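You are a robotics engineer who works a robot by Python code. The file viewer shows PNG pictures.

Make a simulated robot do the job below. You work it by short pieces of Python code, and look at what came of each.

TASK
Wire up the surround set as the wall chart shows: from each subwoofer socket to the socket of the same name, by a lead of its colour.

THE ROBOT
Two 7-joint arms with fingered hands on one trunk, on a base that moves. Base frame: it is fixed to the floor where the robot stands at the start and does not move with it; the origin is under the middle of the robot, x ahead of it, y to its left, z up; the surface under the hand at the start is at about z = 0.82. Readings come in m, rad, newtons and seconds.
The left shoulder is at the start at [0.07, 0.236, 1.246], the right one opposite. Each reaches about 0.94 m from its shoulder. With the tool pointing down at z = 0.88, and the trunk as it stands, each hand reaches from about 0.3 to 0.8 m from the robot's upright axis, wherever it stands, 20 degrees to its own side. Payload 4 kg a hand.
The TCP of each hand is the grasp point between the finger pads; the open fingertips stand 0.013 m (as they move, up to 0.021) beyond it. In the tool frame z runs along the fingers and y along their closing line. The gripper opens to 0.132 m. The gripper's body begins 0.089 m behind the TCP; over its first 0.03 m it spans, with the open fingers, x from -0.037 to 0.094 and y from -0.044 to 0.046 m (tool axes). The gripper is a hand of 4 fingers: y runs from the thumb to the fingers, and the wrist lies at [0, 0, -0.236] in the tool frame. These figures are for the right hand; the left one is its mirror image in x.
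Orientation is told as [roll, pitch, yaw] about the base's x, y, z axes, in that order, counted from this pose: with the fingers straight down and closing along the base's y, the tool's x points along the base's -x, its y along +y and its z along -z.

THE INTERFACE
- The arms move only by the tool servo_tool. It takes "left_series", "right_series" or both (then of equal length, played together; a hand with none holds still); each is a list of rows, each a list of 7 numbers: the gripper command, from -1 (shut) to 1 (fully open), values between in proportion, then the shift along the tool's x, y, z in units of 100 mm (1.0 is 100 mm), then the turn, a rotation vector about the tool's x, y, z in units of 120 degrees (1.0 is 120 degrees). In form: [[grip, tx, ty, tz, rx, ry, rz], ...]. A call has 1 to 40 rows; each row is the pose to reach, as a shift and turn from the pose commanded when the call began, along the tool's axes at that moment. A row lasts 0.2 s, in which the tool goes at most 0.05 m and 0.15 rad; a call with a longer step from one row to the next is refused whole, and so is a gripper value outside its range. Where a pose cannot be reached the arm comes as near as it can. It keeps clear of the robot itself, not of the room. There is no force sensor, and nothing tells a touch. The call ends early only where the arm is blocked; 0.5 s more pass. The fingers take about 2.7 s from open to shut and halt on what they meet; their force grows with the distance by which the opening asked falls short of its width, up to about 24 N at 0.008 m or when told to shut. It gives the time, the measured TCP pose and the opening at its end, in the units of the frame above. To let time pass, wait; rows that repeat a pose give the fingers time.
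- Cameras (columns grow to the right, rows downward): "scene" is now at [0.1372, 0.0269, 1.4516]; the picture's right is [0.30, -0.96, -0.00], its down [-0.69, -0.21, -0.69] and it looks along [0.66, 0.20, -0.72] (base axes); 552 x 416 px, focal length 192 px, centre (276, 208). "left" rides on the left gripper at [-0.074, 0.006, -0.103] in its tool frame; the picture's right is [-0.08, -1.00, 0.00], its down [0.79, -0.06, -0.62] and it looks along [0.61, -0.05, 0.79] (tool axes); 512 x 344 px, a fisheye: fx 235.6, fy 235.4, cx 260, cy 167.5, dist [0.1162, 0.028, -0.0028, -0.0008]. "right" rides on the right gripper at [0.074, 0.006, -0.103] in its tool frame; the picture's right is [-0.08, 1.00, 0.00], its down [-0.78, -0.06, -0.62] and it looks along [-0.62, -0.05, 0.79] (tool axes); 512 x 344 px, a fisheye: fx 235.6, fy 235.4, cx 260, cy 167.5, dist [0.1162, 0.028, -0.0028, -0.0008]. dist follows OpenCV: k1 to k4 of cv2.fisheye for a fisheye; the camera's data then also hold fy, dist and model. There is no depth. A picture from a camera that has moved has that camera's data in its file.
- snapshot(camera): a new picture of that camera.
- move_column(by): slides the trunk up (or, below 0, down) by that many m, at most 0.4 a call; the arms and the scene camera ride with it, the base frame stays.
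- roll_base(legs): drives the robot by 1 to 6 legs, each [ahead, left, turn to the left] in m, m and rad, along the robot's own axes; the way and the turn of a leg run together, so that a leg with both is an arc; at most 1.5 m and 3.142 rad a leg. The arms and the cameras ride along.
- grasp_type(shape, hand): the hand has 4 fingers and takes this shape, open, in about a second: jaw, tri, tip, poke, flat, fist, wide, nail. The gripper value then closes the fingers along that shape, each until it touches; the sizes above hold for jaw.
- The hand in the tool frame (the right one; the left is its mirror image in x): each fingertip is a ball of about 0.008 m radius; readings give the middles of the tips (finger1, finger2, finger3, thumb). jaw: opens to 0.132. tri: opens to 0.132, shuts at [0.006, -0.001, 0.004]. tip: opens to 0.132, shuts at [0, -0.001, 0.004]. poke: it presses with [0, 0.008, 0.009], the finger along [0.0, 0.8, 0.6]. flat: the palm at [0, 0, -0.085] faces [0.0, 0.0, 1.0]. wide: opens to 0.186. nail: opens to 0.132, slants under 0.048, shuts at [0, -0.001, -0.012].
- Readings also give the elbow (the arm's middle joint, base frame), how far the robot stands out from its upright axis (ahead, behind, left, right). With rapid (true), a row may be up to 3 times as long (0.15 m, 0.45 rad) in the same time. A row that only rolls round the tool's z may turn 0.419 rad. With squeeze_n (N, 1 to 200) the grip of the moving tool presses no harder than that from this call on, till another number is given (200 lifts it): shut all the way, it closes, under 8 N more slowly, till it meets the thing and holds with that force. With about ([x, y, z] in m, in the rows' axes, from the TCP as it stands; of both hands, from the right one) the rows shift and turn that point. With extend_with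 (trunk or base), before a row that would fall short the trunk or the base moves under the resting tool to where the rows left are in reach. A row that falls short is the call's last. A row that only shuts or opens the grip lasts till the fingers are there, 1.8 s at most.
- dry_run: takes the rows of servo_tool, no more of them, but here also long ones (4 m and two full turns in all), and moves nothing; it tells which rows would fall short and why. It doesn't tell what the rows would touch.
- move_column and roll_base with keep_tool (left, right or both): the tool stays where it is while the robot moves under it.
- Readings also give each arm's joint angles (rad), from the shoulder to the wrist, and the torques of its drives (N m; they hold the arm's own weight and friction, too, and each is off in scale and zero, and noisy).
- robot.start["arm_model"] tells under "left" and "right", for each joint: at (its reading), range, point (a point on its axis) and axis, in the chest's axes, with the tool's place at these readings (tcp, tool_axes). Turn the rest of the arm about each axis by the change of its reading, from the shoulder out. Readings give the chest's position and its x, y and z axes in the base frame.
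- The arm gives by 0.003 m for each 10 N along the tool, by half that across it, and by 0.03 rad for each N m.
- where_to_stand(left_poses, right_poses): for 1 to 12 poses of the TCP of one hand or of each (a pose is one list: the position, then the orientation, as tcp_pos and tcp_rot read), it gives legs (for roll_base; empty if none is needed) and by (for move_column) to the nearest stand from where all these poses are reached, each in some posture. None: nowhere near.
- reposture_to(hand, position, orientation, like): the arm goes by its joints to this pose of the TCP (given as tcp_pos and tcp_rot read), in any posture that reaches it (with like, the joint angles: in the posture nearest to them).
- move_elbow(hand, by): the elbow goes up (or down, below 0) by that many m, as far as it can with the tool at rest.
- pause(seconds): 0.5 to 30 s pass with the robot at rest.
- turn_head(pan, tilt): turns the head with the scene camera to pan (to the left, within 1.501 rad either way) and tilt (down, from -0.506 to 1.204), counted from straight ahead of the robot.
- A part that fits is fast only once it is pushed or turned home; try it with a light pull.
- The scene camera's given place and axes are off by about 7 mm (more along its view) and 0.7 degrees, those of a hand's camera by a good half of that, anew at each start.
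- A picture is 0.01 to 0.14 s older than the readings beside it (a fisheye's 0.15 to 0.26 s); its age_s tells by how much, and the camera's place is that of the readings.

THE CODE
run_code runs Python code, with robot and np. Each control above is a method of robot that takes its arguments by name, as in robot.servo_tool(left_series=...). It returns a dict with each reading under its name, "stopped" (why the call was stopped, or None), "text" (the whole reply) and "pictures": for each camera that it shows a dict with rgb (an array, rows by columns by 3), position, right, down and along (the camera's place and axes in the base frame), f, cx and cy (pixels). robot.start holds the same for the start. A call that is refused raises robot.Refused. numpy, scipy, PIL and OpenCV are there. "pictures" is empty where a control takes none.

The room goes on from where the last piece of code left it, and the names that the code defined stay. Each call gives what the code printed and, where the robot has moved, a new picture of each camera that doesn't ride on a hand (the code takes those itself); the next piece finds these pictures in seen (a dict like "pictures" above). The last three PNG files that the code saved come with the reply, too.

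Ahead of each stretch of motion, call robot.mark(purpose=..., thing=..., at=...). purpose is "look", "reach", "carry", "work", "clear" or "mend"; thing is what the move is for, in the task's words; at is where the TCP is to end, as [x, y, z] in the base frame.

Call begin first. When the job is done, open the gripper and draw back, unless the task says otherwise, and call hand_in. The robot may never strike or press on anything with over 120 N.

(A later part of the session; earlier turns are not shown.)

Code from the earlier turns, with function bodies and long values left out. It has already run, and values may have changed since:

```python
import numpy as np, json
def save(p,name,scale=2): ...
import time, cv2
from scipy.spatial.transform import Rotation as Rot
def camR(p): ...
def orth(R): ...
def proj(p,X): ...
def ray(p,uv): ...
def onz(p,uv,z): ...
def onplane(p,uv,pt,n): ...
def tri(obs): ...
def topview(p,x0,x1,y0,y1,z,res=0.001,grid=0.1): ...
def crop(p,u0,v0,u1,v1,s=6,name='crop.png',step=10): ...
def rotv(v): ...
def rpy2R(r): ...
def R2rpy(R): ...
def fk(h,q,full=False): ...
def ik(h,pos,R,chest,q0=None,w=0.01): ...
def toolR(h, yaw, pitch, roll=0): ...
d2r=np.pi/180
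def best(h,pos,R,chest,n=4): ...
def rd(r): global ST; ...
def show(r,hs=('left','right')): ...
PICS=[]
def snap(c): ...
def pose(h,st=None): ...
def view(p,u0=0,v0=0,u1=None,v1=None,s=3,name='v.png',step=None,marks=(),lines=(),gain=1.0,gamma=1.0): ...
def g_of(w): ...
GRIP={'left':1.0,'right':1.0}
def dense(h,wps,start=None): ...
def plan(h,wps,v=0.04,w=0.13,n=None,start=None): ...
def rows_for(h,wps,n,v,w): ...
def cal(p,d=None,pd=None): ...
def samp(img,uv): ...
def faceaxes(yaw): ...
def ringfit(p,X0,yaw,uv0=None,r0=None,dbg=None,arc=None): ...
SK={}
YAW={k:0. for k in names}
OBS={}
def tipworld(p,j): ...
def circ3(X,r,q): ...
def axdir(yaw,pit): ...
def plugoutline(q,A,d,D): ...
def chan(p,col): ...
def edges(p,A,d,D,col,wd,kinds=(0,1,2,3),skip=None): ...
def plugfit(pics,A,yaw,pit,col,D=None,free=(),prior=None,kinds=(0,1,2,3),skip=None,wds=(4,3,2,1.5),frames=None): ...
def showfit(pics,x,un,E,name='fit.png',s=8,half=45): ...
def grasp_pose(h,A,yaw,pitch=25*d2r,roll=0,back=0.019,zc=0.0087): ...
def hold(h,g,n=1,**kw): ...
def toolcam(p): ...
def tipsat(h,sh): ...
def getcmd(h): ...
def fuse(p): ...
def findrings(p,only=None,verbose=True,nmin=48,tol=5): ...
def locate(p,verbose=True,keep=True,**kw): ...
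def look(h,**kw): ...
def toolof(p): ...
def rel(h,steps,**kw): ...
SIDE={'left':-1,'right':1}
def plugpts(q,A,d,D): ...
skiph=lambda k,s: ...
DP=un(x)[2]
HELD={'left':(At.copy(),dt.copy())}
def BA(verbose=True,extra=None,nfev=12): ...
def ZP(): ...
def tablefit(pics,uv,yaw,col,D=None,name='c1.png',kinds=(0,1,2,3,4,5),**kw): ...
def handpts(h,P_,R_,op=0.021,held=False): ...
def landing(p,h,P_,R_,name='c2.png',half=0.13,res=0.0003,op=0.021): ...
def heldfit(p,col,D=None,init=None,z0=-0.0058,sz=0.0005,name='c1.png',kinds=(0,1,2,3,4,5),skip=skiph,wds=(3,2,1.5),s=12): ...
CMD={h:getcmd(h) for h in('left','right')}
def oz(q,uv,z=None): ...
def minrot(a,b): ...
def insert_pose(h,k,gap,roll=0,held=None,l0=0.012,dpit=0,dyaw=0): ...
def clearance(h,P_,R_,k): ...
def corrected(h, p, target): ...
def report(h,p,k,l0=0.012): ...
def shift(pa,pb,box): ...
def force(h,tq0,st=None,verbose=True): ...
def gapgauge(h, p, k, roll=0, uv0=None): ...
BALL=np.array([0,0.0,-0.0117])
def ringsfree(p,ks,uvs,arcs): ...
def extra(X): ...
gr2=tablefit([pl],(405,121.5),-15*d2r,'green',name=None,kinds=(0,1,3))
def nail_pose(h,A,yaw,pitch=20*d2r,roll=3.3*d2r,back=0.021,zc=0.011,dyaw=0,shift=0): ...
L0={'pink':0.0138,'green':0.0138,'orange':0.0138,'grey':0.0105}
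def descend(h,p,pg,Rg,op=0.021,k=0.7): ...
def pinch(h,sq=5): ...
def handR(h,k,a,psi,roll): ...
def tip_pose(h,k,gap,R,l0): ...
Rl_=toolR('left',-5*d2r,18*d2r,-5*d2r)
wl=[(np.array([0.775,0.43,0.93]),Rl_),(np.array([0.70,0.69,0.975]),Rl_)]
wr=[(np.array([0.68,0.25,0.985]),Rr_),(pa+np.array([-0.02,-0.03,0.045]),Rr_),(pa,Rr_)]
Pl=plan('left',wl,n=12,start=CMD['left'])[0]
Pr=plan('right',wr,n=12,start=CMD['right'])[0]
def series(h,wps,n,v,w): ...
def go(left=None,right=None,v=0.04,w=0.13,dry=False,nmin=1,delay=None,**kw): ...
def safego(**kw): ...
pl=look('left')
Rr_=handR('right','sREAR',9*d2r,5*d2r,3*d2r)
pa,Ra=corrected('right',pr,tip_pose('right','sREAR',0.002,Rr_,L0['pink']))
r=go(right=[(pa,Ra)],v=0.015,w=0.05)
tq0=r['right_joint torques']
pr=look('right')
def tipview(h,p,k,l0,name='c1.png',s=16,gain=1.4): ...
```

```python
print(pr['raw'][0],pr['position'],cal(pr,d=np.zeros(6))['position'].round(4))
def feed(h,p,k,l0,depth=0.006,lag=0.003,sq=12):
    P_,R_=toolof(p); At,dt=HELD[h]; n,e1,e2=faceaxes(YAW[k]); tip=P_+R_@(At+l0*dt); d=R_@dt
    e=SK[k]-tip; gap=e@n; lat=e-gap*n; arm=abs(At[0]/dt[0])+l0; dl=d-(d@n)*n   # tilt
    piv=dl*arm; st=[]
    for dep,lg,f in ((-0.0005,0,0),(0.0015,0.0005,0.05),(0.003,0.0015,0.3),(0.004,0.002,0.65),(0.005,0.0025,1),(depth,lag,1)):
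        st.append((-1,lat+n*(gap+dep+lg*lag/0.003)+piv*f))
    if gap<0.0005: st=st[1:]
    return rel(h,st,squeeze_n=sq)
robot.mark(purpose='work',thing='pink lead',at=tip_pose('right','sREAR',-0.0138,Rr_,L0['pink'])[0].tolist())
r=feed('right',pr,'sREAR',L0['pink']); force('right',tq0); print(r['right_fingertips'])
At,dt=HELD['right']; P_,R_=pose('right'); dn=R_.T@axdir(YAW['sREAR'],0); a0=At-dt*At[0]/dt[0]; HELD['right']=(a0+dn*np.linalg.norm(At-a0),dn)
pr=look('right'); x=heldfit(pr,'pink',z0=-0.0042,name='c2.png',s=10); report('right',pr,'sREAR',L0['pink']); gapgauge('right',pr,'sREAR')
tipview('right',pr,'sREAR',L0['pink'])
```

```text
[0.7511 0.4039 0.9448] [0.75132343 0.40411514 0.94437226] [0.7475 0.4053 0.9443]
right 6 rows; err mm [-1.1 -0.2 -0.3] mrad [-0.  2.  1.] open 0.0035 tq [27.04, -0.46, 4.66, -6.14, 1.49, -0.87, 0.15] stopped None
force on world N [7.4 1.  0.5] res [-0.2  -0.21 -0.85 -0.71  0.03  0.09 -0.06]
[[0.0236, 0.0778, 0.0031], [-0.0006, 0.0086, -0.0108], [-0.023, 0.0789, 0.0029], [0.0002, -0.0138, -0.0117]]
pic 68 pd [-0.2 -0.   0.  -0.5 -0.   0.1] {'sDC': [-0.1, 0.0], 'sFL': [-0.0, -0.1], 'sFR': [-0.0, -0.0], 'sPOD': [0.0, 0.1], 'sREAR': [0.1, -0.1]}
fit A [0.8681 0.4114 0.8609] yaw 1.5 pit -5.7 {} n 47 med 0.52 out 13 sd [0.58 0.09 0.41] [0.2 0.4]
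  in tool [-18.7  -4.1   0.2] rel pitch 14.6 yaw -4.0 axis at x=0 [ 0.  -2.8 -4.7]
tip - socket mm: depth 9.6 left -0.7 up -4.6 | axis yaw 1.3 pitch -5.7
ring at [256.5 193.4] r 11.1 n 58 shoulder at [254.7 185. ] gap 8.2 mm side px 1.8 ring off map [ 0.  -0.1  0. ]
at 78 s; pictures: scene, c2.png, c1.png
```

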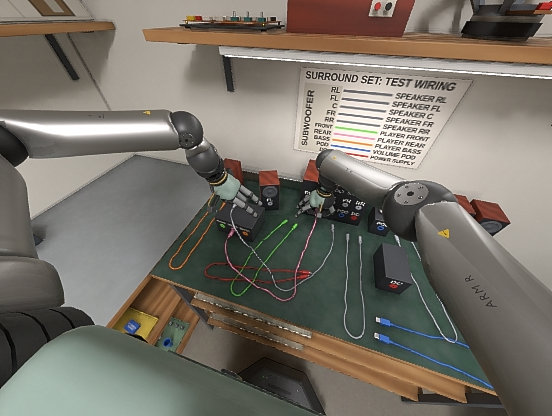

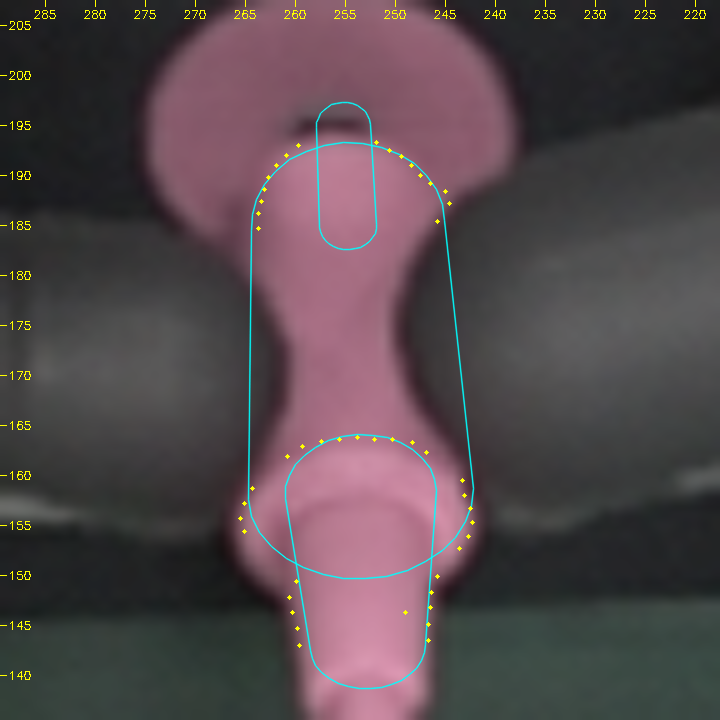

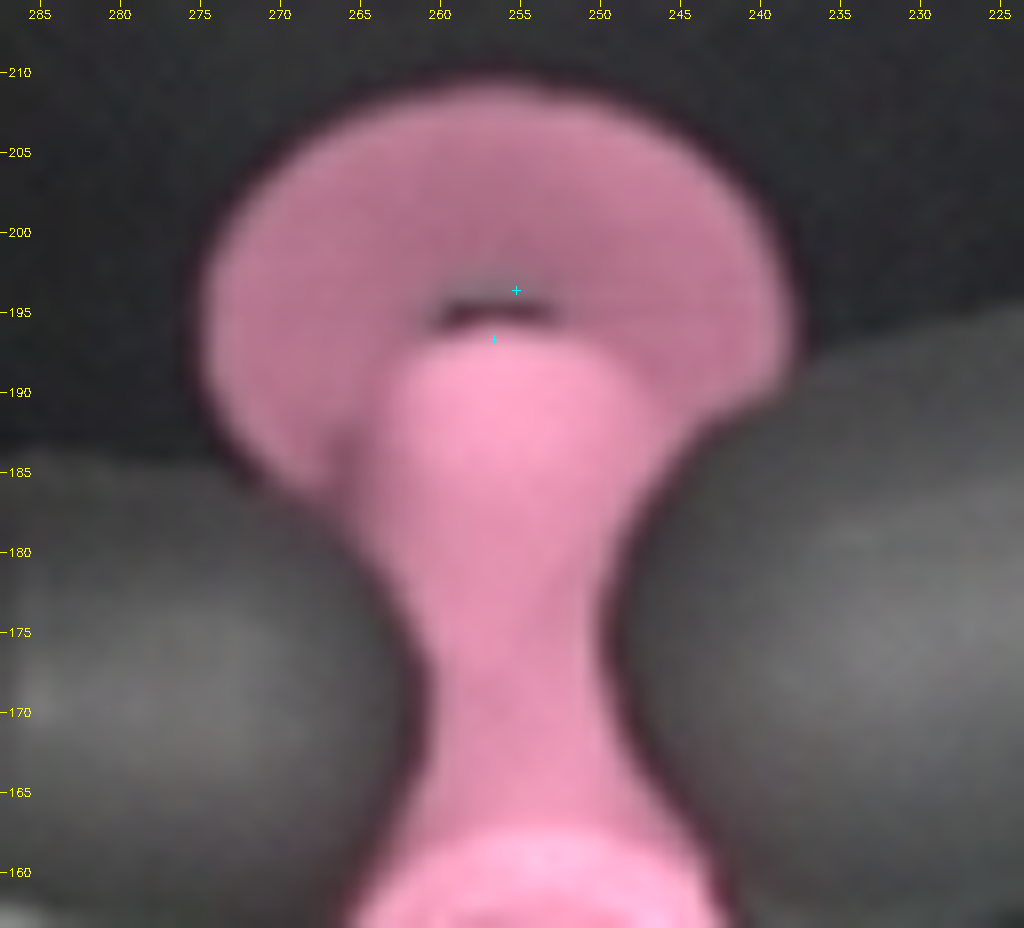

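```python
def look(h,wait=0.45,**kw):
    time.sleep(wait); return locate(fuse(snap(h)),**kw)
for k in list(OBS):
    if k[0]==67: del OBS[k]
def socketfit(h,p,k,col,gap0,skip=None,name='c2.png',kinds=(0,1,2,3,4,5),wds=(2,1.5,1.25),s=10,D=None):
    n=axdir(YAW[k],0); Xs=SK[k]
    def pri(x):
        d=axdir(x[3],x[4]); e=Xs-x[:3]; e=e-(e@d)*d; return np.r_[e/0.0004,(x[3]-YAW[k])/0.08,x[4]/0.08]
    best_=None
    import io,contextlib
    for g in (gap0-0.003,gap0-0.0015,gap0,gap0+0.0015,gap0+0.003):
        with contextlib.redirect_stdout(io.StringIO()) as f:
            try: x,un,E=plugfit([p],Xs-n*g,YAW[k],0,col,D=D or DP,kinds=kinds,skip=skip or skiph,wds=wds,prior=pri)
            except Exception: continue
        pts=plugpts(cal(p),*un(x)); U=proj(cal(p),np.array([pts[j][0] for j,_,_ in E[0]])); res=((U-np.array([a[1] for a in E[0]]))*np.array([a[2] for a in E[0]])).sum(1)
        sc=np.exp(-(res/0.4)**2).sum()-0.3*(pri(x)**2).sum()
        if best_ is None or sc>best_[0]: best_=(sc,x,un,E,f.getvalue())
    sc,x,un,E,txt=best_; P_,R_=toolof(p); HELD[h]=(R_.T@(x[:3]-P_),R_.T@axdir(x[3],x[4]))
    print(txt.strip()); print('  score %.0f gap %.1f mm; in tool'%(sc,(Xs-x[:3])@n*1000),(HELD[h][0]*1000).round(1))
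    if name: showfit([p],x,un,E,name,s,36)
    return x
pr=look('right'); x=socketfit('right',pr,'sREAR','pink',0.007); print(((toolof(pr)[0]-CMD['right'][0])*1000).round(1))
P_,R_=toolof(pr)
for kk,(c,r_) in {k:(P_+R_@np.array(t),0.0083) for k,t in zip(('f1','f2','f3','th'),ST['right_fingertips'])}.items(): print(kk,((c-SK['sREAR'])*1000).round(1))
```

```text
pic 69 pd [-0.2 -0.   0.  -0.5 -0.   0.1] {'sDC': [-0.1, 0.0], 'sFL': [-0.0, -0.1], 'sFR': [-0.0, -0.0], 'sPOD': [0.0, 0.1], 'sREAR': [0.1, -0.1]}
fit A [0.8666 0.4116 0.863 ] yaw 1.1 pit 4.7 {} n 50 med 0.2 out 6 sd [0.46 0.08 0.3 ] [0.2 0.5]
  score 29 gap 5.6 mm; in tool [-17.6  -3.6  -2.1]
[-1.7  0.6 -0.7]
f1 [-52.8  77.2  -8.8]
f2 [-24.8   9.5   5.3]
f3 [-7.  82.1 -1.2]
th [-23.7 -12.9   5. ]
at 78 s; pictures: c2.png
```

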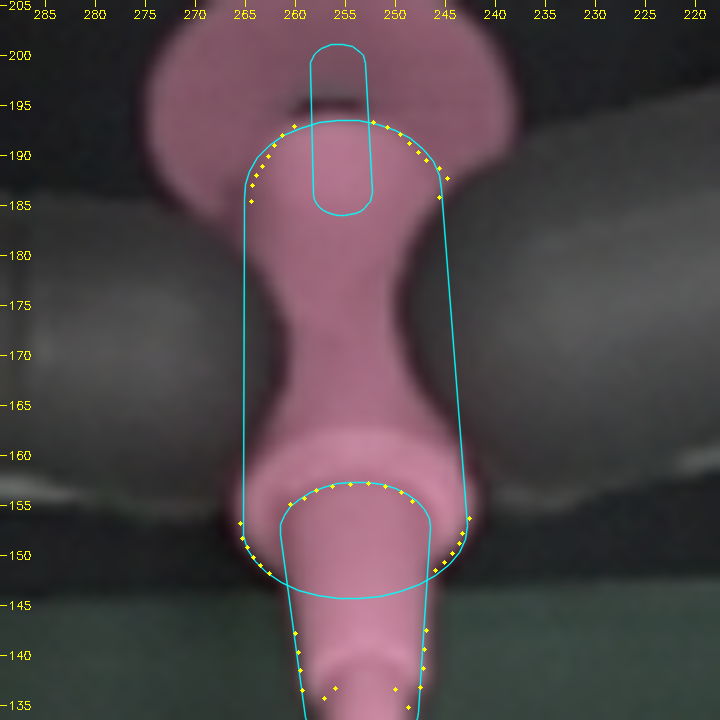

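```python
def repinch(h,p,k,gap,a=22*d2r,psi=8*d2r,roll=3*d2r,back=0.0335,sq=20,drop=0.0007,op=0.017):
    n=axdir(YAW[k],0); P_,R_=toolof(p); c0,Rc=CMD[h]; Rn=handR(h,k,a,psi,roll)
    ball=SK[k]-n*(gap+back)-np.array([0,0,drop]); Pn=ball-Rn@BALL
    off=P_-c0; load=-(off@n); latoff=off-(off@n)*n
    Pn=Pn-0.6*latoff; Rcn=Rn@R_.T@Rc; rv=Rot.from_matrix(Rcn@Rc.T).as_rotvec(); g=g_of(op)
    m=max(3,int(np.ceil(np.linalg.norm(rv)/0.11))); u=-n*max(load,0); st=[(g,u),(g,u)]
    for j in range(1,m+1):
        f=j/m; Rj=rotv(rv*f)@Rc; b0=c0+u+Rc@BALL; b1=Pn+Rcn@BALL; db=b1-b0; ax=(db@n)*n
        st.append((g,b0+ax*min(1,f*1.25)+(db-ax)*f**1.5-Rj@BALL-c0,rv*f))
    st.append((-1,st[-1][1],rv))
    return rel(h,st,squeeze_n=sq)
r=repinch('right',pr,'sREAR',0.0056); tq0=r['right_joint torques']; print(r['right_fingertips'])
skipr=lambda k,s:(k==0 and s>0.8) or k in(3,4,5)
pr=look('right'); x=socketfit('right',pr,'sREAR','pink',0.0056,skip=skipr)
tipview('right',pr,'sREAR',0,s=12)
P_,R_=toolof(pr)
for kk,t in zip(('f1','f2','f3','th'),ST['right_fingertips']): print(kk,((P_+R_@np.array(t)-SK['sREAR'])*1000).round(1))
```

```text
right 6 rows; err mm [ 0.4 -0.4  1.1] mrad [-0. -0. -2.] open 0.0019 tq [24.81, -1.69, 9.44, -2.14, 0.65, -0.1, 0.22] stopped None
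[[0.0227, 0.0839, 0.0017], [-0.0008, 0.0067, -0.0116], [-0.0233, 0.0838, 0.0019], [0.0, -0.0124, -0.013]]
pic 70 pd [-0.5 -0.5 -1.   0.4  0.8 -0.7] {'sDC': [-0.1, 0.0], 'sFL': [-0.0, 0.0], 'sFR': [-0.0, -0.0], 'sPOD': [0.0, 0.0], 'sREAR': [0.1, -0.1], 'sRR': [0.0, -0.1]}
fit A [0.8652 0.4118 0.8644] yaw 1.5 pit -0.5 {} n 45 med 0.1 out 1 sd [0.84 0.08 0.29] [0.2 0.3]
  score 40 gap 7.0 mm; in tool [-29.2  -4.8   0.3]
f1 [-66.4  81.6 -16.1]
f2 [-39.1   6.5   1. ]
f3 [-24.1  86.5   1.2]
th [-37.7 -12.6   1. ]
at 82 s; pictures: scene, c2.png, c1.png
```

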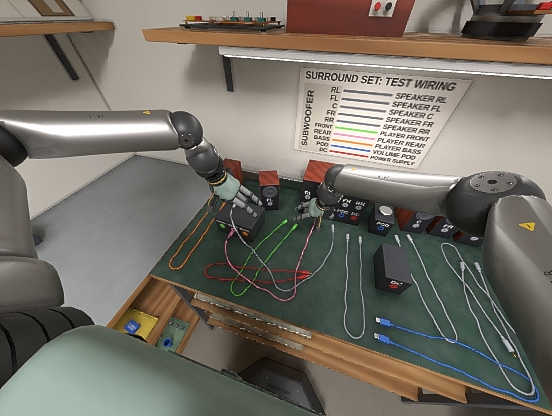

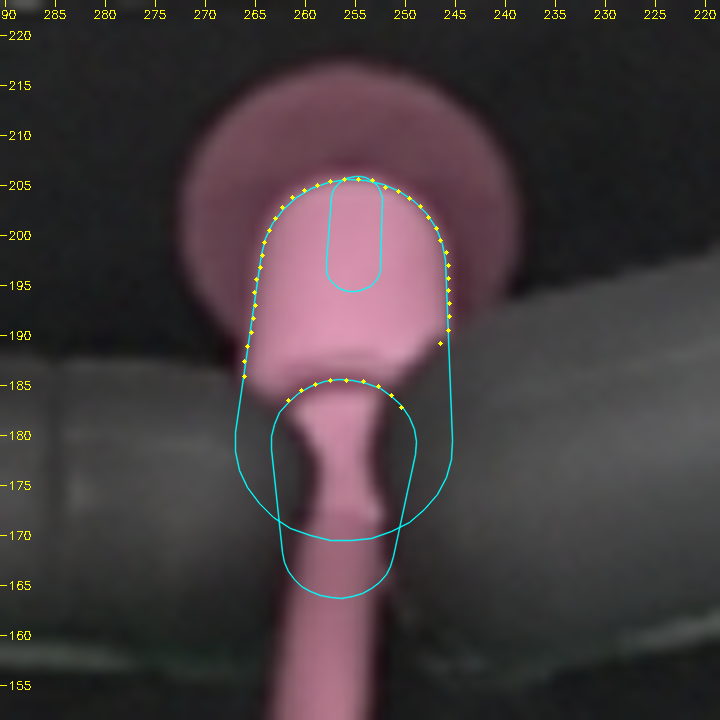

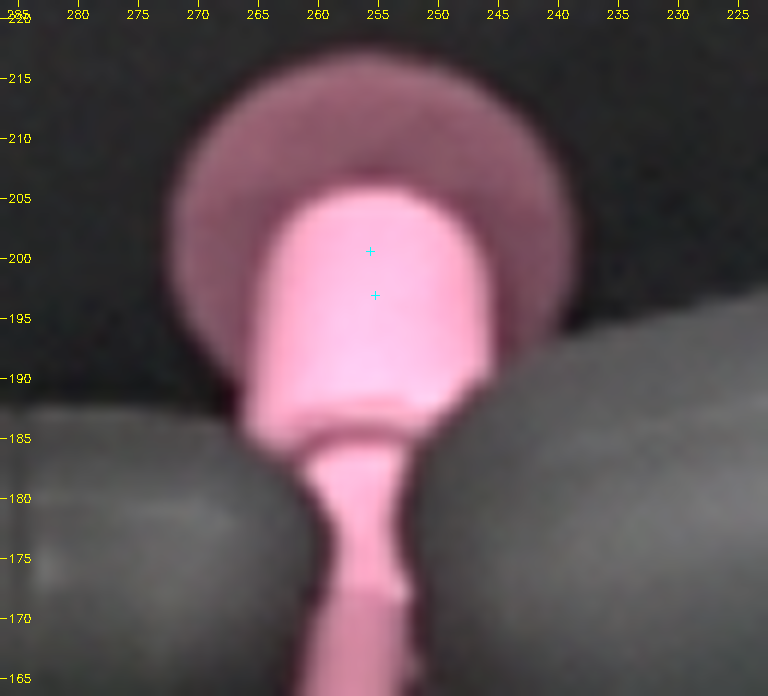

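```python
n,e1,e2=faceaxes(YAW['sREAR']); tq0=PICS[65]['st']['right_joint torques']; tqA=r['right_joint torques']
r=rel('right',[(-1,n*0.003),(-1,n*0.006),(-1,n*0.009)]); force('right',tqA); print(r['right_fingertips'])
pr=look('right',keep=False); x=socketfit('right',pr,'sREAR','pink',0.003,skip=skipr); print(((toolof(pr)[0]-CMD['right'][0])*1000).round(1))
```

```text
right 3 rows; err mm [-5.  -0.1 -0.2] mrad [-0.  1. -2.] open 0.0019 tq [28.54, 0.49, 9.22, -6.61, 2.09, -2.17, 0.15] stopped None
force on world N [11.4  1.1 -1.5] res [ 0.23  0.03 -0.2  -0.33  0.01  0.04 -0.07]
[[0.0229, 0.0779, 0.0039], [-0.0008, 0.0067, -0.0116], [-0.0237, 0.0783, 0.0027], [0.0003, -0.0112, -0.0133]]
pic 71 pd [-0.9  0.9 -0.3  0.6  0.4 -0.2] {'sDC': [-0.2, -0.0], 'sFL': [0.1, 0.0], 'sFR': [0.1, -0.0], 'sPOD': [0.1, 0.0], 'sREAR': [0.2, 0.1], 'sRR': [-0.1, -0.1]}
fit A [0.8688 0.4122 0.8642] yaw 0.2 pit -0.1 {} n 42 med 0.07 out 0 sd [0.84 0.07 0.29] [0.3 0.3]
  score 38 gap 3.4 mm; in tool [-29.   -5.5  -0.5]
[-4.8  1.4 -0.1]
at 83 s; pictures: scene, c2.png
```

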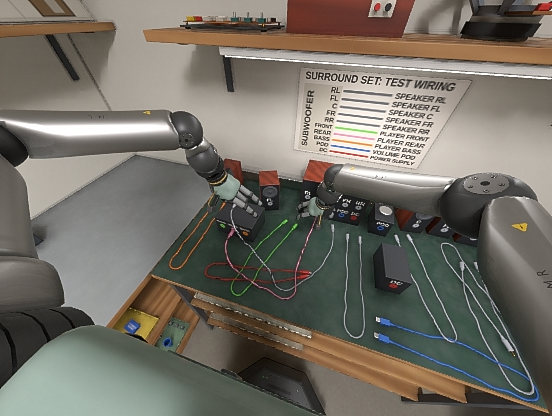

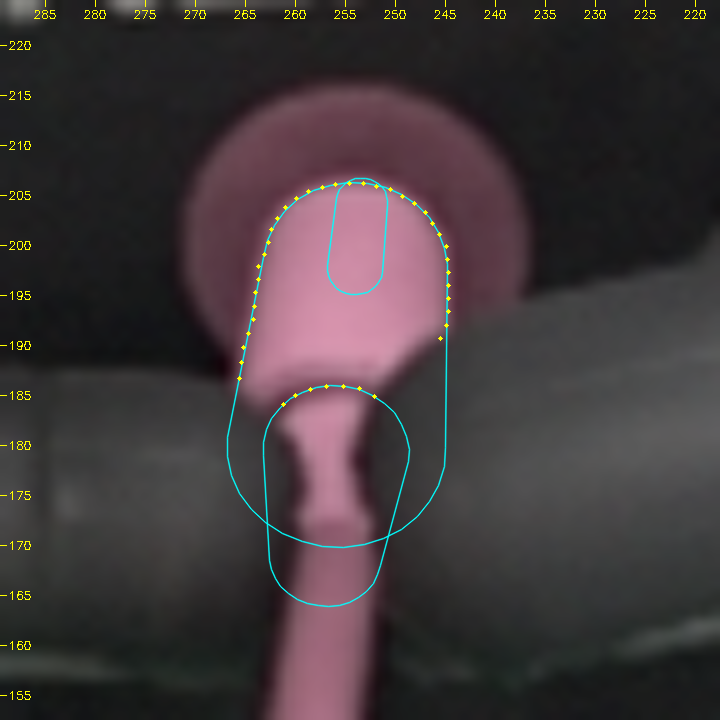

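```python
r=rel('right',[(-1,n*0.003),(-1,n*0.006)]); force('right',tqA); print(r['right_fingertips'])
pr=look('right',keep=False); x=socketfit('right',pr,'sREAR','pink',0.001,skip=skipr); print(((toolof(pr)[0]-CMD['right'][0])*1000).round(1))
pl=look('left',keep=False); view(pl,20,110,170,190,8,'c1.png',gamma=0.7)
```

```text
right 2 rows; err mm [-6.4  0.6  0. ] mrad [ 1.  2. -2.] open 0.0022 tq [29.82, 0.72, 9.43, -8.05, 2.52, -2.59, 0.09] stopped None
force on world N [13.7  1.4 -0.8] res [ 0.19 -0.11 -0.25 -0.87  0.01  0.09 -0.13]
[[0.0229, 0.0779, 0.0039], [-0.0008, 0.0067, -0.0116], [-0.0237, 0.0783, 0.0027], [0.0003, -0.0112, -0.0133]]
pic 72 pd [-0.5  0.5 -0.3  0.2  0.4 -0.2] {'sDC': [-0.2, -0.1], 'sFR': [0.1, 0.1], 'sPOD': [0.1, -0.0], 'sRR': [-0.0, -0.0]}
fit A [0.8732 0.4121 0.8639] yaw -0.6 pit 0.3 {} n 42 med 0.05 out 0 sd [0.81 0.07 0.28] [0.3 0.3]
  score 38 gap -0.9 mm; in tool [-29.5  -5.8  -0.4]
[-7.   1.5 -0.4]
pic 73 pd [-0.8 -1.   0.5 -0.3 -0.5  1. ] {'pFRONT': [-0.1, -0.5], 'pREAR': [-0.5, 0.1], 'RL': [0.3, 0.3]}
at 84 s; pictures: scene, c2.png, c1.png
```

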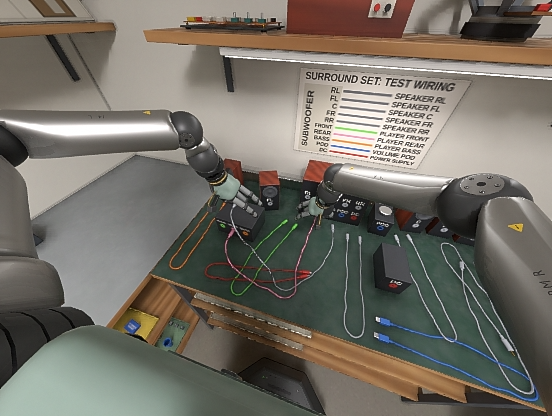

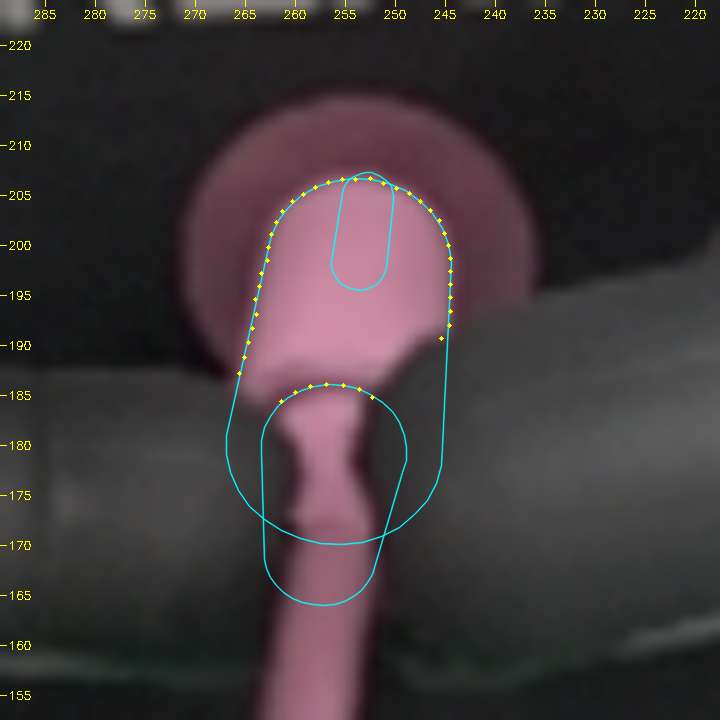

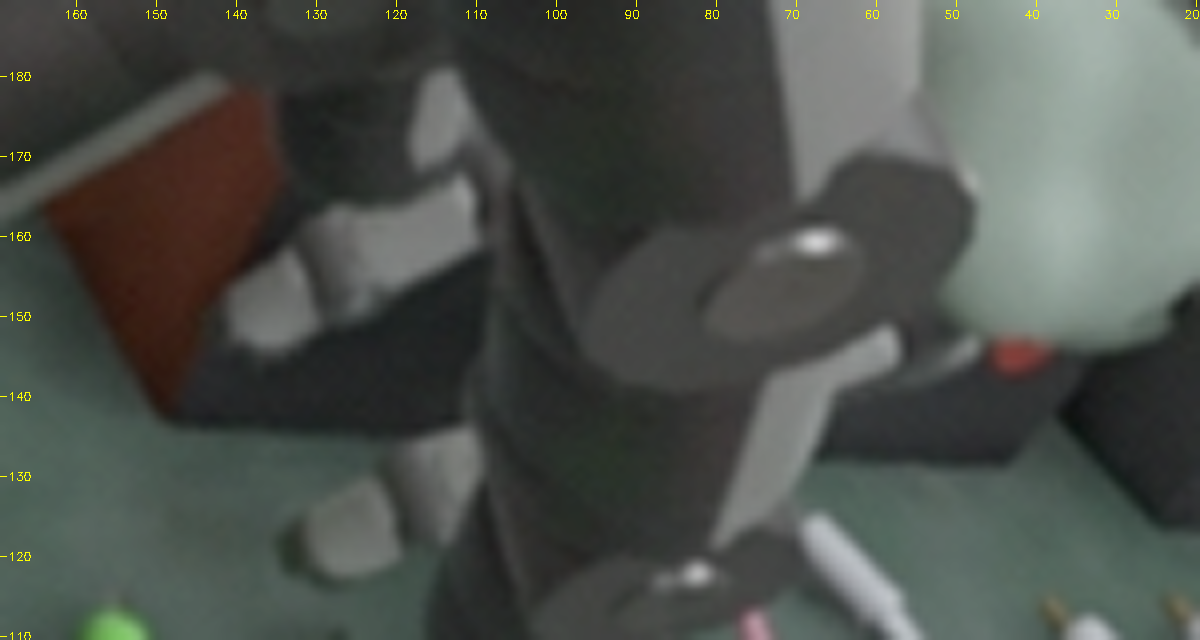

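```python
P1=toolof(pr)[0]
r=rel('right',[(-1,n*0.003)]); force('right',tqA)
pr=look('right',keep=False); x=socketfit('right',pr,'sREAR','pink',0.000,skip=skipr,name=None); print(((toolof(pr)[0]-P1)*1000).round(1))
r=rel('right',[(-1,-n*0.006),(-1,-n*0.012)]); force('right',tqA)
pr=look('right',keep=False); x=socketfit('right',pr,'sREAR','pink',0.000,skip=skipr); print(((toolof(pr)[0]-P1)*1000).round(1),((toolof(pr)[0]-CMD['right'][0])*1000).round(1))
ps=snap('scene'); view(ps,180,180,400,340,6,'c1.png')
```

```text
right 1 rows; err mm [-8.9  0.5 -0.2] mrad [ 1.  2. -2.] open 0.0025 tq [31.67, 1.55, 9.55, -10.3, 3.43, -3.65, 0.03] stopped None
right cmd [0.8559 0.4135 0.8538] [ 0.0537 -0.3932  0.1185] res 0.0008 meas [0.8466, 0.4137, 0.8529] [0.057, -0.389, 0.118] 3.3
force on world N [19.7  2.3 -1.5] res [ 0.14 -0.2  -0.25 -1.05  0.01  0.1  -0.19]
pic 74 pd [-0.8  0.4 -0.3 -0.   0.6 -0.5] {'sDC': [-0.2, -0.1], 'sFR': [0.1, 0.1], 'sPOD': [0.1, -0.1], 'sRR': [-0.0, 0.0]}
fit A [0.873  0.4121 0.8641] yaw -0.2 pit -0.2 {} n 42 med 0.09 out 0 sd [0.81 0.07 0.28] [0.3 0.3]
  score 38 gap -0.8 mm; in tool [-29.   -5.6  -0.9]
[ 0.5 -0.  -0.1]
right 2 rows; err mm [1.9 0.2 0.1] mrad [ 3.  1. -3.] open 0.0011 tq [24.11, -0.83, 8.74, -1.07, -0.16, 0.32, 0.21] stopped None
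force on world N [-3.2 -1.9  0.6] res [ 0.15  0.51 -0.07  0.31  0.02  0.   -0.01]
pic 75 pd [-0.9  0.4  0.1  0.2  0.3 -0.3] {'sDC': [-0.2, -0.0], 'sFL': [0.2, 0.1], 'sFR': [0.0, 0.0], 'sPOD': [0.0, -0.0], 'sRR': [0.0, -0.1]}
fit A [0.8729 0.4121 0.8642] yaw 0.1 pit -0.9 {} n 42 med 0.08 out 1 sd [0.85 0.07 0.29] [0.3 0.3]
  score 38 gap -0.7 mm; in tool [-29.7  -5.6   0.7]
[-0.7 -0.2  1.1] [ 0.8  1.  -0.1]
at 86 s; pictures: scene, c2.png, c1.png
```

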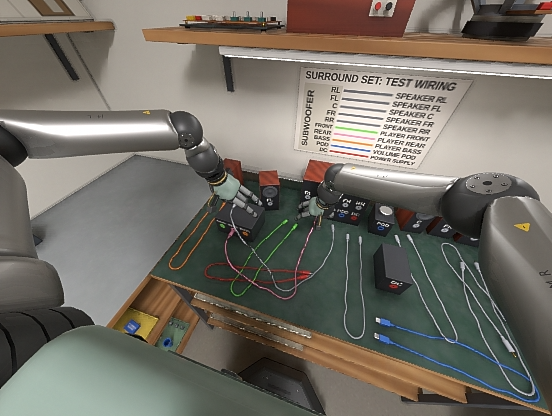

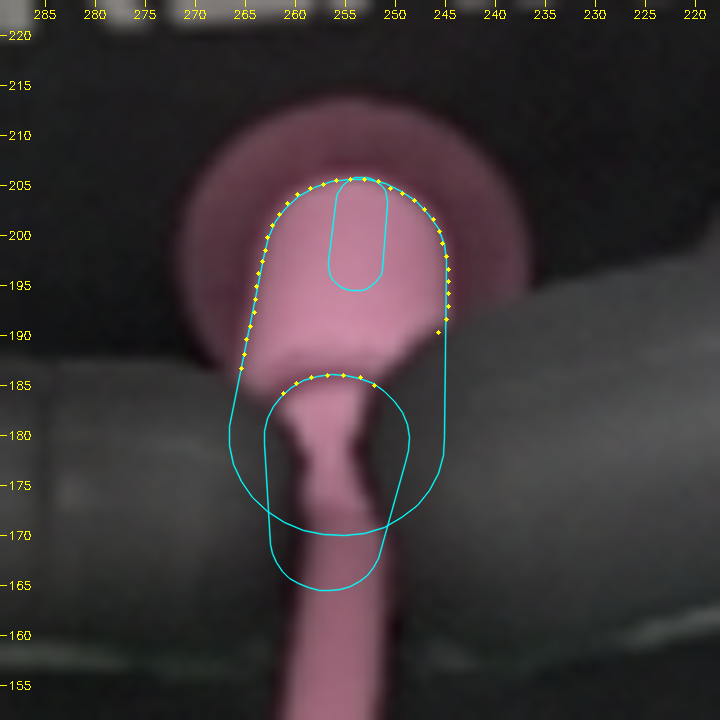

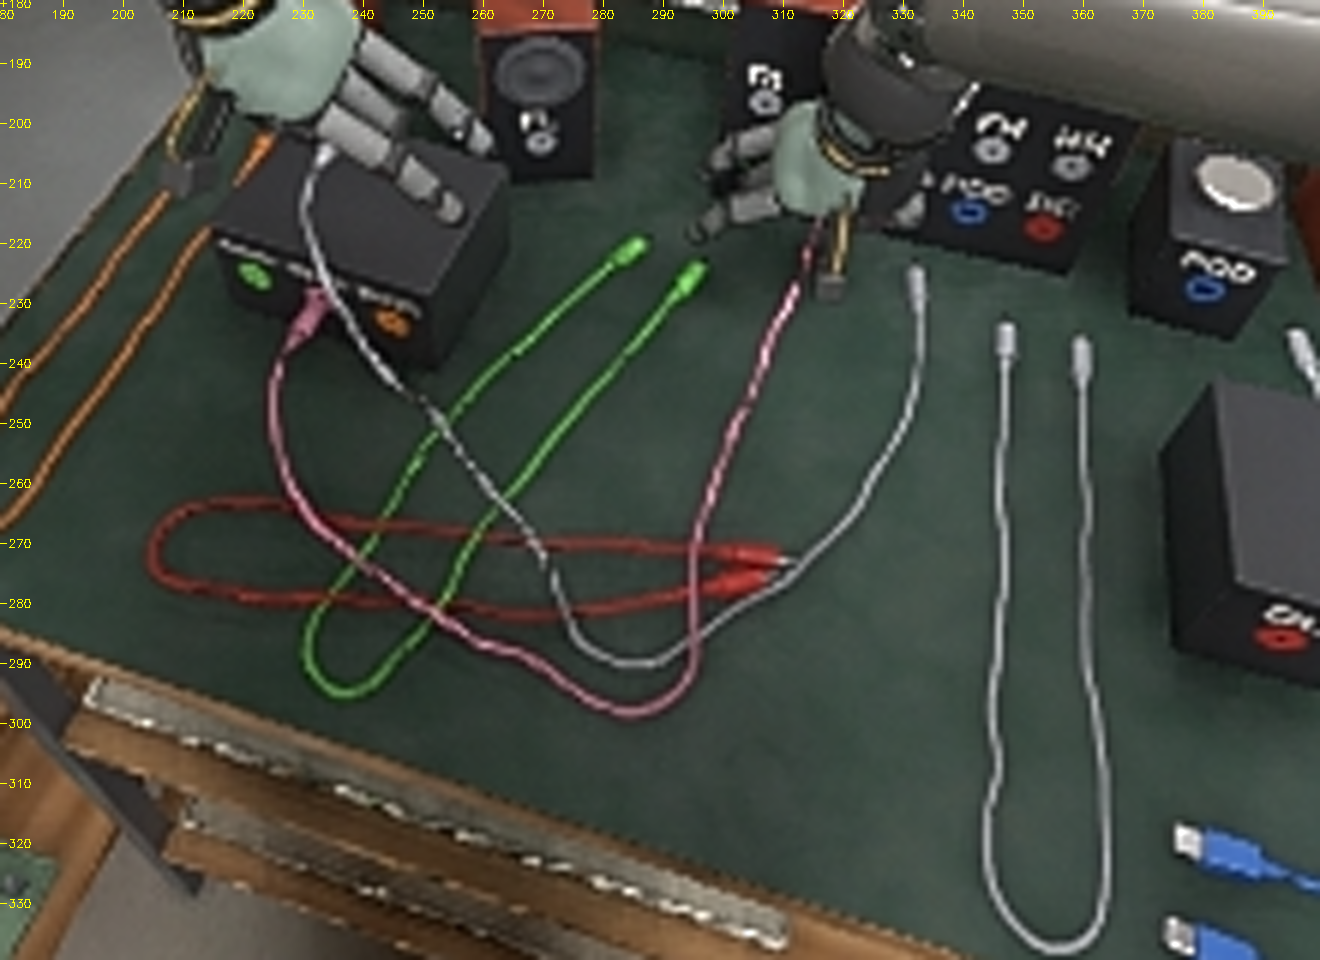

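```python
DONE=['sREAR']
def release(h,op=0.021):
    return rel(h,[(g_of(op),(0,0,0))])
def away(h,k,up=0.028,back=0.006):
    P_,R_=CMD[h]; return (P_-R_[:,2]*up-axdir(YAW[k],0)*back,R_)
pg,Rg=nail_pose('right',gr2[:3],gr2[3],dyaw=8*d2r)
robot.mark(purpose='clear',thing='pink lead',at=away('right','sREAR')[0].tolist())
r=release('right')
robot.mark(purpose='reach',thing='green lead',at=pg.tolist())
hov=lambda pg,yaw,hh=0.048,b=0.015:pg+np.array([0,0,hh])-b*axdir(yaw,0)
r=safego(right=[away('right','sREAR'),(np.array([0.80,0.46,0.895]),toolR('right',-4*d2r,21*d2r,3*d2r)),(hov(pg,gr2[3]),Rg)],left=[(np.array([0.69,0.73,0.985]),CMD['left'][1])])
pr=look('right'); view(pr,s=3,name='right.png')
gr2=tablefit([pr],gr2[:3],gr2[3],'green',name='c1.png')
pg,Rg=nail_pose('right',gr2[:3],gr2[3],dyaw=7*d2r,back=0.022); landing(pr,'right',pg,Rg)
```

```text
right 1 rows; err mm [ 2.3  0.7 -0.3] mrad [ 2.  1. -1.] open 0.0214 tq [23.41, -1.55, 8.2, -1.69, 0.27, 0.12, 0.23] stopped None
6 rows; every row is in reach
left
  least gap between hands 0.068
left 6 rows; err mm [ 1.4  0.2 -0.2] mrad [-1. -1. -0.] open 0.0042 tq [20.71, -3.48, 8.73, -1.36, 0.75, -0.07, -0.13] stopped None
right 6 rows; err mm [ 2.2 -0.   0.1] mrad [ 1. -1.  3.] open 0.0212 tq [21.34, -1.11, 8.09, -1.36, -0.07, 0.14, 0.22] stopped None
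pic 77 pd [-0.7  0.5  0.2 -0.1 -0.  -0.1] {'POD': [0.0, 0.0], 'sDC': [-0.1, -0.0], 'sFL': [-0.0, 0.1], 'sFRONT': [0.1, -0.2], 'sREAR': [-0.0, -0.2], 'sRL': [0.0, 0.1], 'sRR': [-0.1, 0.0]}
fit A [0.7994 0.484  0.825 ] yaw -19.0 pit -0.8 {} n 79 med 0.2 out 8 sd [0.37 0.12 0.27] [0.2 0.4]
bottoms mm: th 0.6  thD 7.4  thP 29.6  f2 2.8  f2D 11.2  f2P 36.2  f1 0.7  f1D 11.0  f3 16.4  f3D 26.7  f3P 50.8  f3K 84.4  cam 50.9
at 90 s; pictures: scene, right.png, c1.png, c2.png
```

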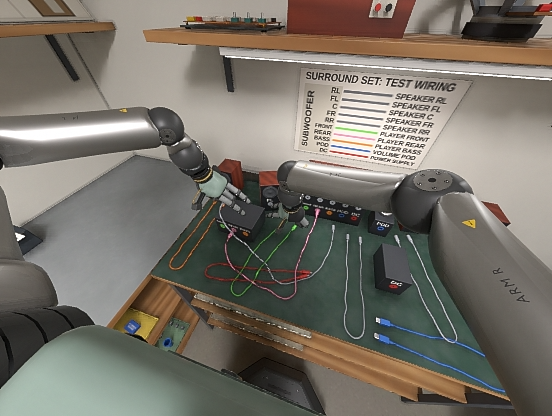

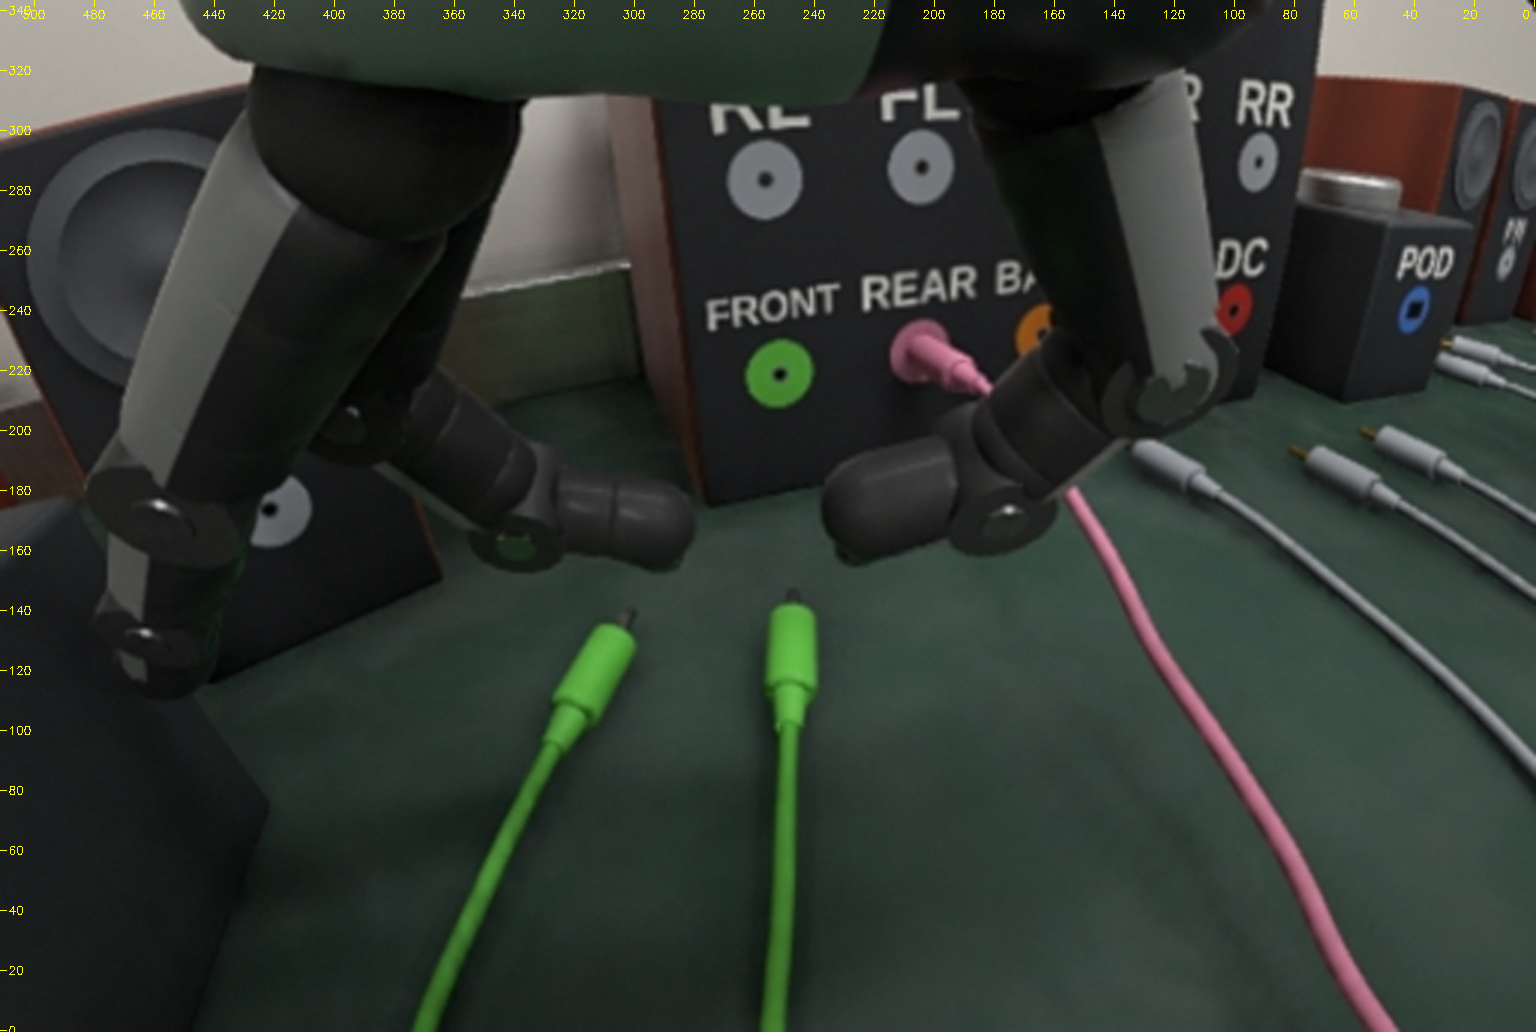

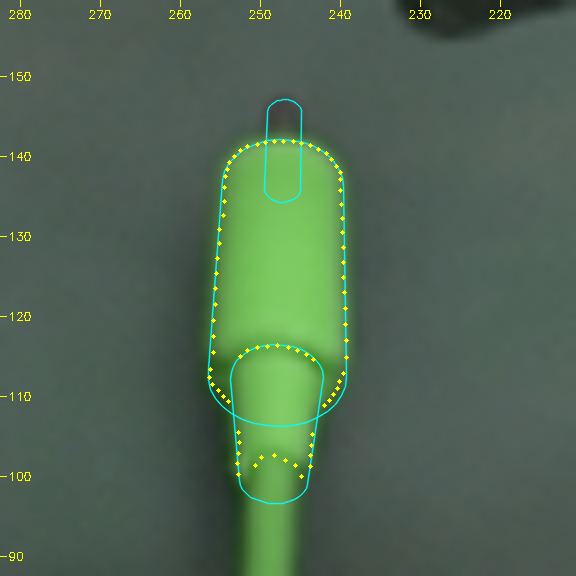

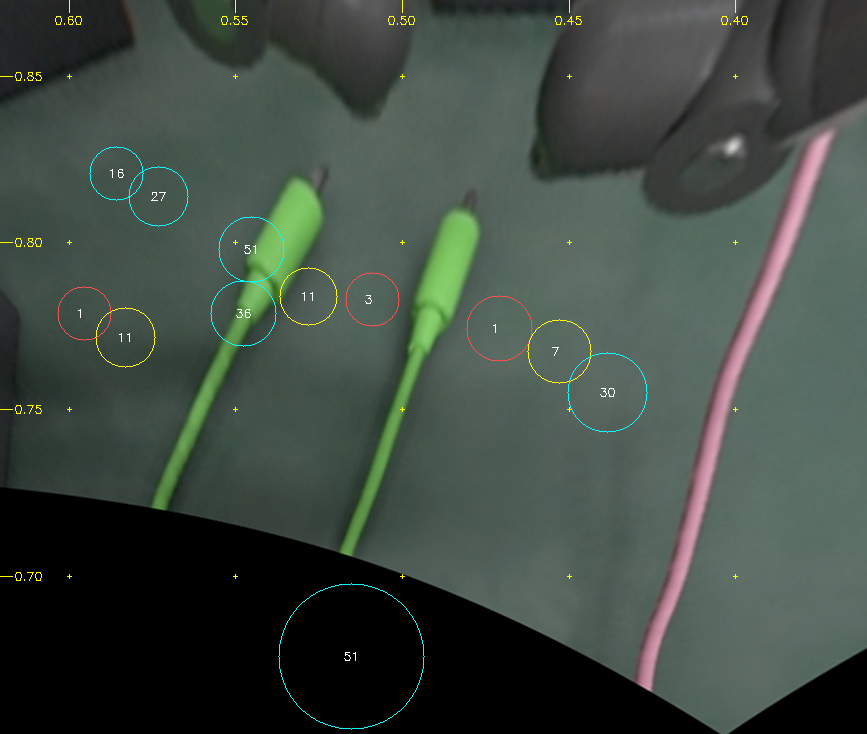

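```python
def grab(h,p,pg,Rg,op=0.021,k=0.7,sq=5):
    off=toolof(p)[0]-CMD[h][0]; off[2]=0; t=pg-k*off
    wps=[(t+np.array([-0.002,0,0.016]),Rg,g_of(op)),(t,Rg)]
    rows=series(h,wps,max(plan(h,wps,0.02,0.13,start=CMD[h]),4),0.02,0.13); rows+=[rows[-1]]+[[-1.0]+rows[-1][1:]]*3
    r=rd(robot.servo_tool(**{h+'_series':rows},squeeze_n=sq)); CMD[h]=(t,Rg); GRIP[h]=-1.0
    print(h,'grab: err',((pose(h)[0]-t)*1000).round(1),'open',r[h+'_opening'],'stopped',r['stopped'],r[h+'_fingertips'])
    sx=-1 if h=='right' else 1
    HELD[h]=(np.array([sx*0.0188,-0.003,0.0003]),np.array([sx*np.cos(15*d2r),-0.06,np.sin(15*d2r)])/np.hypot(1,0.06))
    return r
import io,contextlib
def heldfit2(p,col,z0=-0.0048,name='c1.png',s=9,D=None,skip=skiph,kinds=(0,1,2,3,4,5),wds=(2.5,1.75,1.25),dxs=(-0.003,0,0.003),dps=(-6,0,6)):
    h=p['cam']; At0,dt0=HELD[h]; best_=None; P_,R_=toolof(p); sx=np.sign(dt0[0])
    def axz(x):
        a=R_.T@(x[:3]-P_); d=R_.T@axdir(x[3],x[4]); return a-d*a[0]/d[0]
    a0=At0-dt0*At0[0]/dt0[0]; a0[2]=z0; Ln=abs(At0[0]/dt0[0])
    for dx in dxs:
        for dp in dps:
            d_=rotv([0,-sx*dp*d2r,0])@dt0; A_=a0+d_*(Ln+dx); d0=R_@d_
            with contextlib.redirect_stdout(io.StringIO()):
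                try: x,un,E=plugfit([p],P_+R_@A_,np.arctan2(d0[1],d0[0]),np.arcsin(d0[2]),col,D=D or DP,kinds=kinds,skip=skip,wds=wds,prior=lambda x:[(axz(x)[2]-z0)/0.0003])
                except Exception: continue
            pts=plugpts(cal(p),*un(x)); U=proj(cal(p),np.array([pts[j][0] for j,_,_ in E[0]])); res=((U-np.array([a[1] for a in E[0]]))*np.array([a[2] for a in E[0]])).sum(1)
            sc=np.exp(-(res/0.4)**2).sum()-0.3*((axz(x)[2]-z0)/0.0003)**2
            if best_ is None or sc>best_[0]: best_=(sc,x,un,E)
    sc,x,un,E=best_; At=R_.T@(x[:3]-P_); dt=R_.T@axdir(x[3],x[4]); HELD[h]=(At,dt)
    if name: showfit([p],x,un,E,name,s,36)
    print('held: score %.0f of %d; in tool'%(sc,len(E[0])),(At*1000).round(1),'rel pitch %.1f yaw %.1f'%(np.arctan2(dt[2],abs(dt[0]))/d2r,np.arcsin(dt[1])/d2r),'axis at x=0',(axz(x)*1000).round(1))
    return x
r=grab('right',pr,pg,Rg)
assert 0.003<r['right_opening']<0.010
k='sFRONT'; Rr_=handR('right',k,15*d2r,5*d2r,3*d2r); pa,_=tip_pose('right',k,0.018,Rr_,L0['green'])
robot.mark(purpose='carry',thing='green lead',at=tip_pose('right',k,0,Rr_,L0['green'])[0].tolist())
r=safego(right=[(CMD['right'][0]+np.array([0,0,0.016]),Rg),(pa+np.array([-0.014,0.006,-0.002]),Rr_),(pa,Rr_)],v=0.016)
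pr=look('right'); x=heldfit2(pr,'green'); report('right',pr,k,L0['green']); view(pr,s=2,name='right.png')
```

```text
right grab: err [0.8 0.6 1.7] open 0.0059 stopped None [[0.0235, 0.0961, -0.0069], [0.0009, 0.0091, -0.0116], [-0.0228, 0.0906, -0.0019], [0.0003, -0.0141, -0.0123]]
7 rows; every row is in reach
right
right 7 rows; err mm [-1.   0.4  0.2] mrad [1. 3. 7.] open 0.0058 tq [23.75, -0.4, 7.3, -1.92, 0.18, 0.11, 0.26] stopped None
pic 78 pd [-2.7  0.4  0.2  2.3  0.1 -2.9] {'sDC': [-0.3, -0.2], 'sFR': [-0.0, -0.1], 'sFRONT': [0.2, 0.5], 'sPOD': [0.1, -0.1], 'sRL': [0.1, -0.1]}
held: score 33 of 50; in tool [-18.6  -2.5   1. ] rel pitch 16.1 yaw -2.6 axis at x=0 [ 0.  -1.6 -4.4]
tip - socket mm: depth -21.7 left 1.4 up -0.3 | axis yaw 2.7 pitch -1.1
at 95 s; pictures: scene, c1.png, right.png
```

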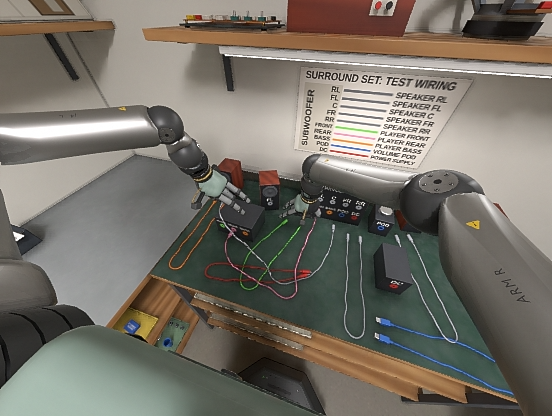

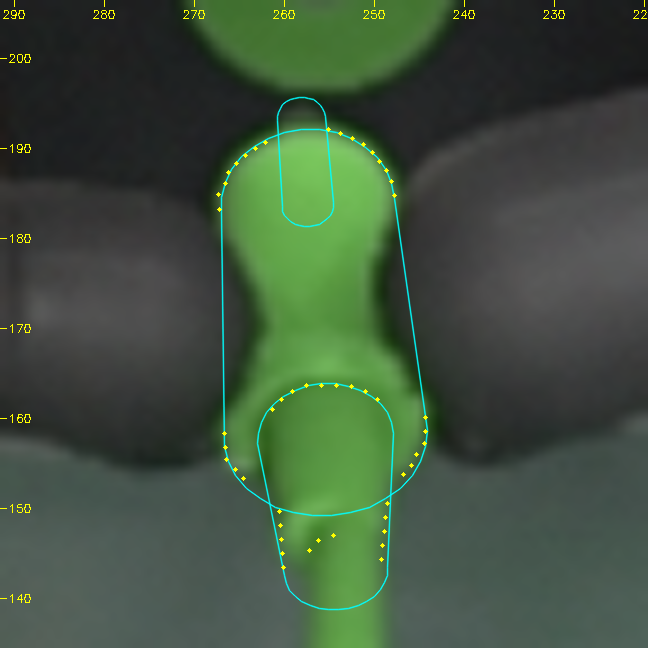

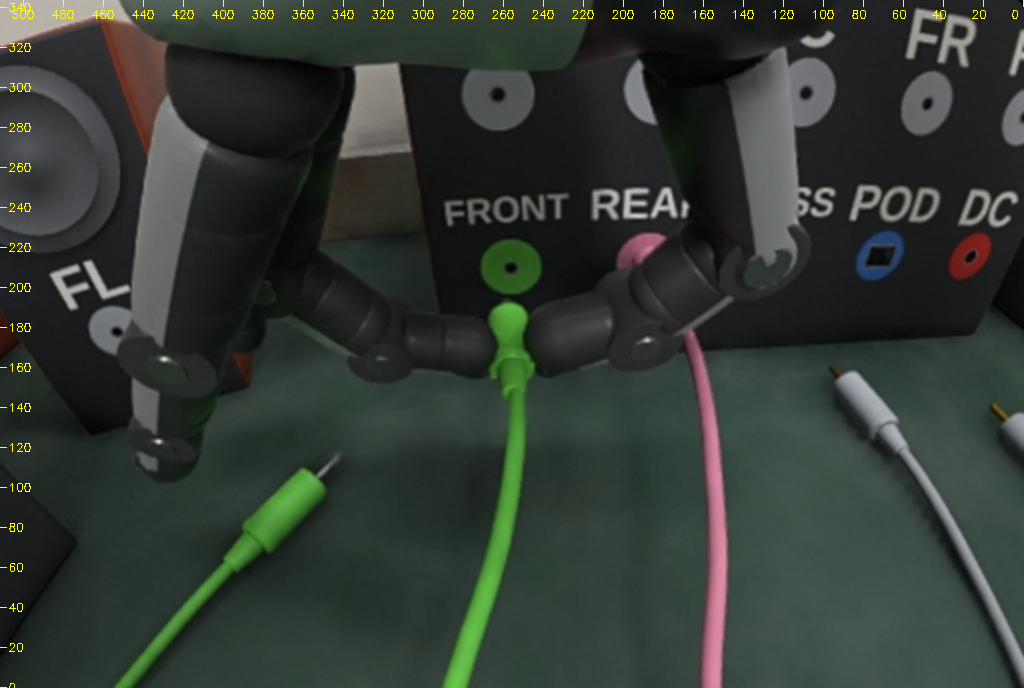

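```python
pr=look('right',wait=0.1)
x=heldfit2(pr,'green')
report(pr['cam'],pr,'sFRONT',L0['green'])
ps=snap('scene'); view(ps,s=2,name='v.png')
view(pr,s=2,name='c2.png',gamma=0.8)
print(CMD['right'][0],toolof(pr)[0])
```

```text
pic 79 pd [-2.7  0.4  0.2  2.3  0.1 -3. ] {'sDC': [-0.4, -0.2], 'sFR': [-0.0, -0.1], 'sFRONT': [0.2, 0.5], 'sPOD': [0.1, -0.0], 'sRL': [0.1, -0.1]}
held: score 32 of 51; in tool [-18.7  -2.5   1.1] rel pitch 16.3 yaw -2.5 axis at x=0 [ 0.  -1.7 -4.4]
tip - socket mm: depth -21.7 left 1.4 up -0.4 | axis yaw 2.8 pitch -1.3
[0.82186094 0.46354602 0.85965853] [0.81813708 0.46406285 0.86036837]
at 95 s; pictures: c1.png, v.png, c2.png
```

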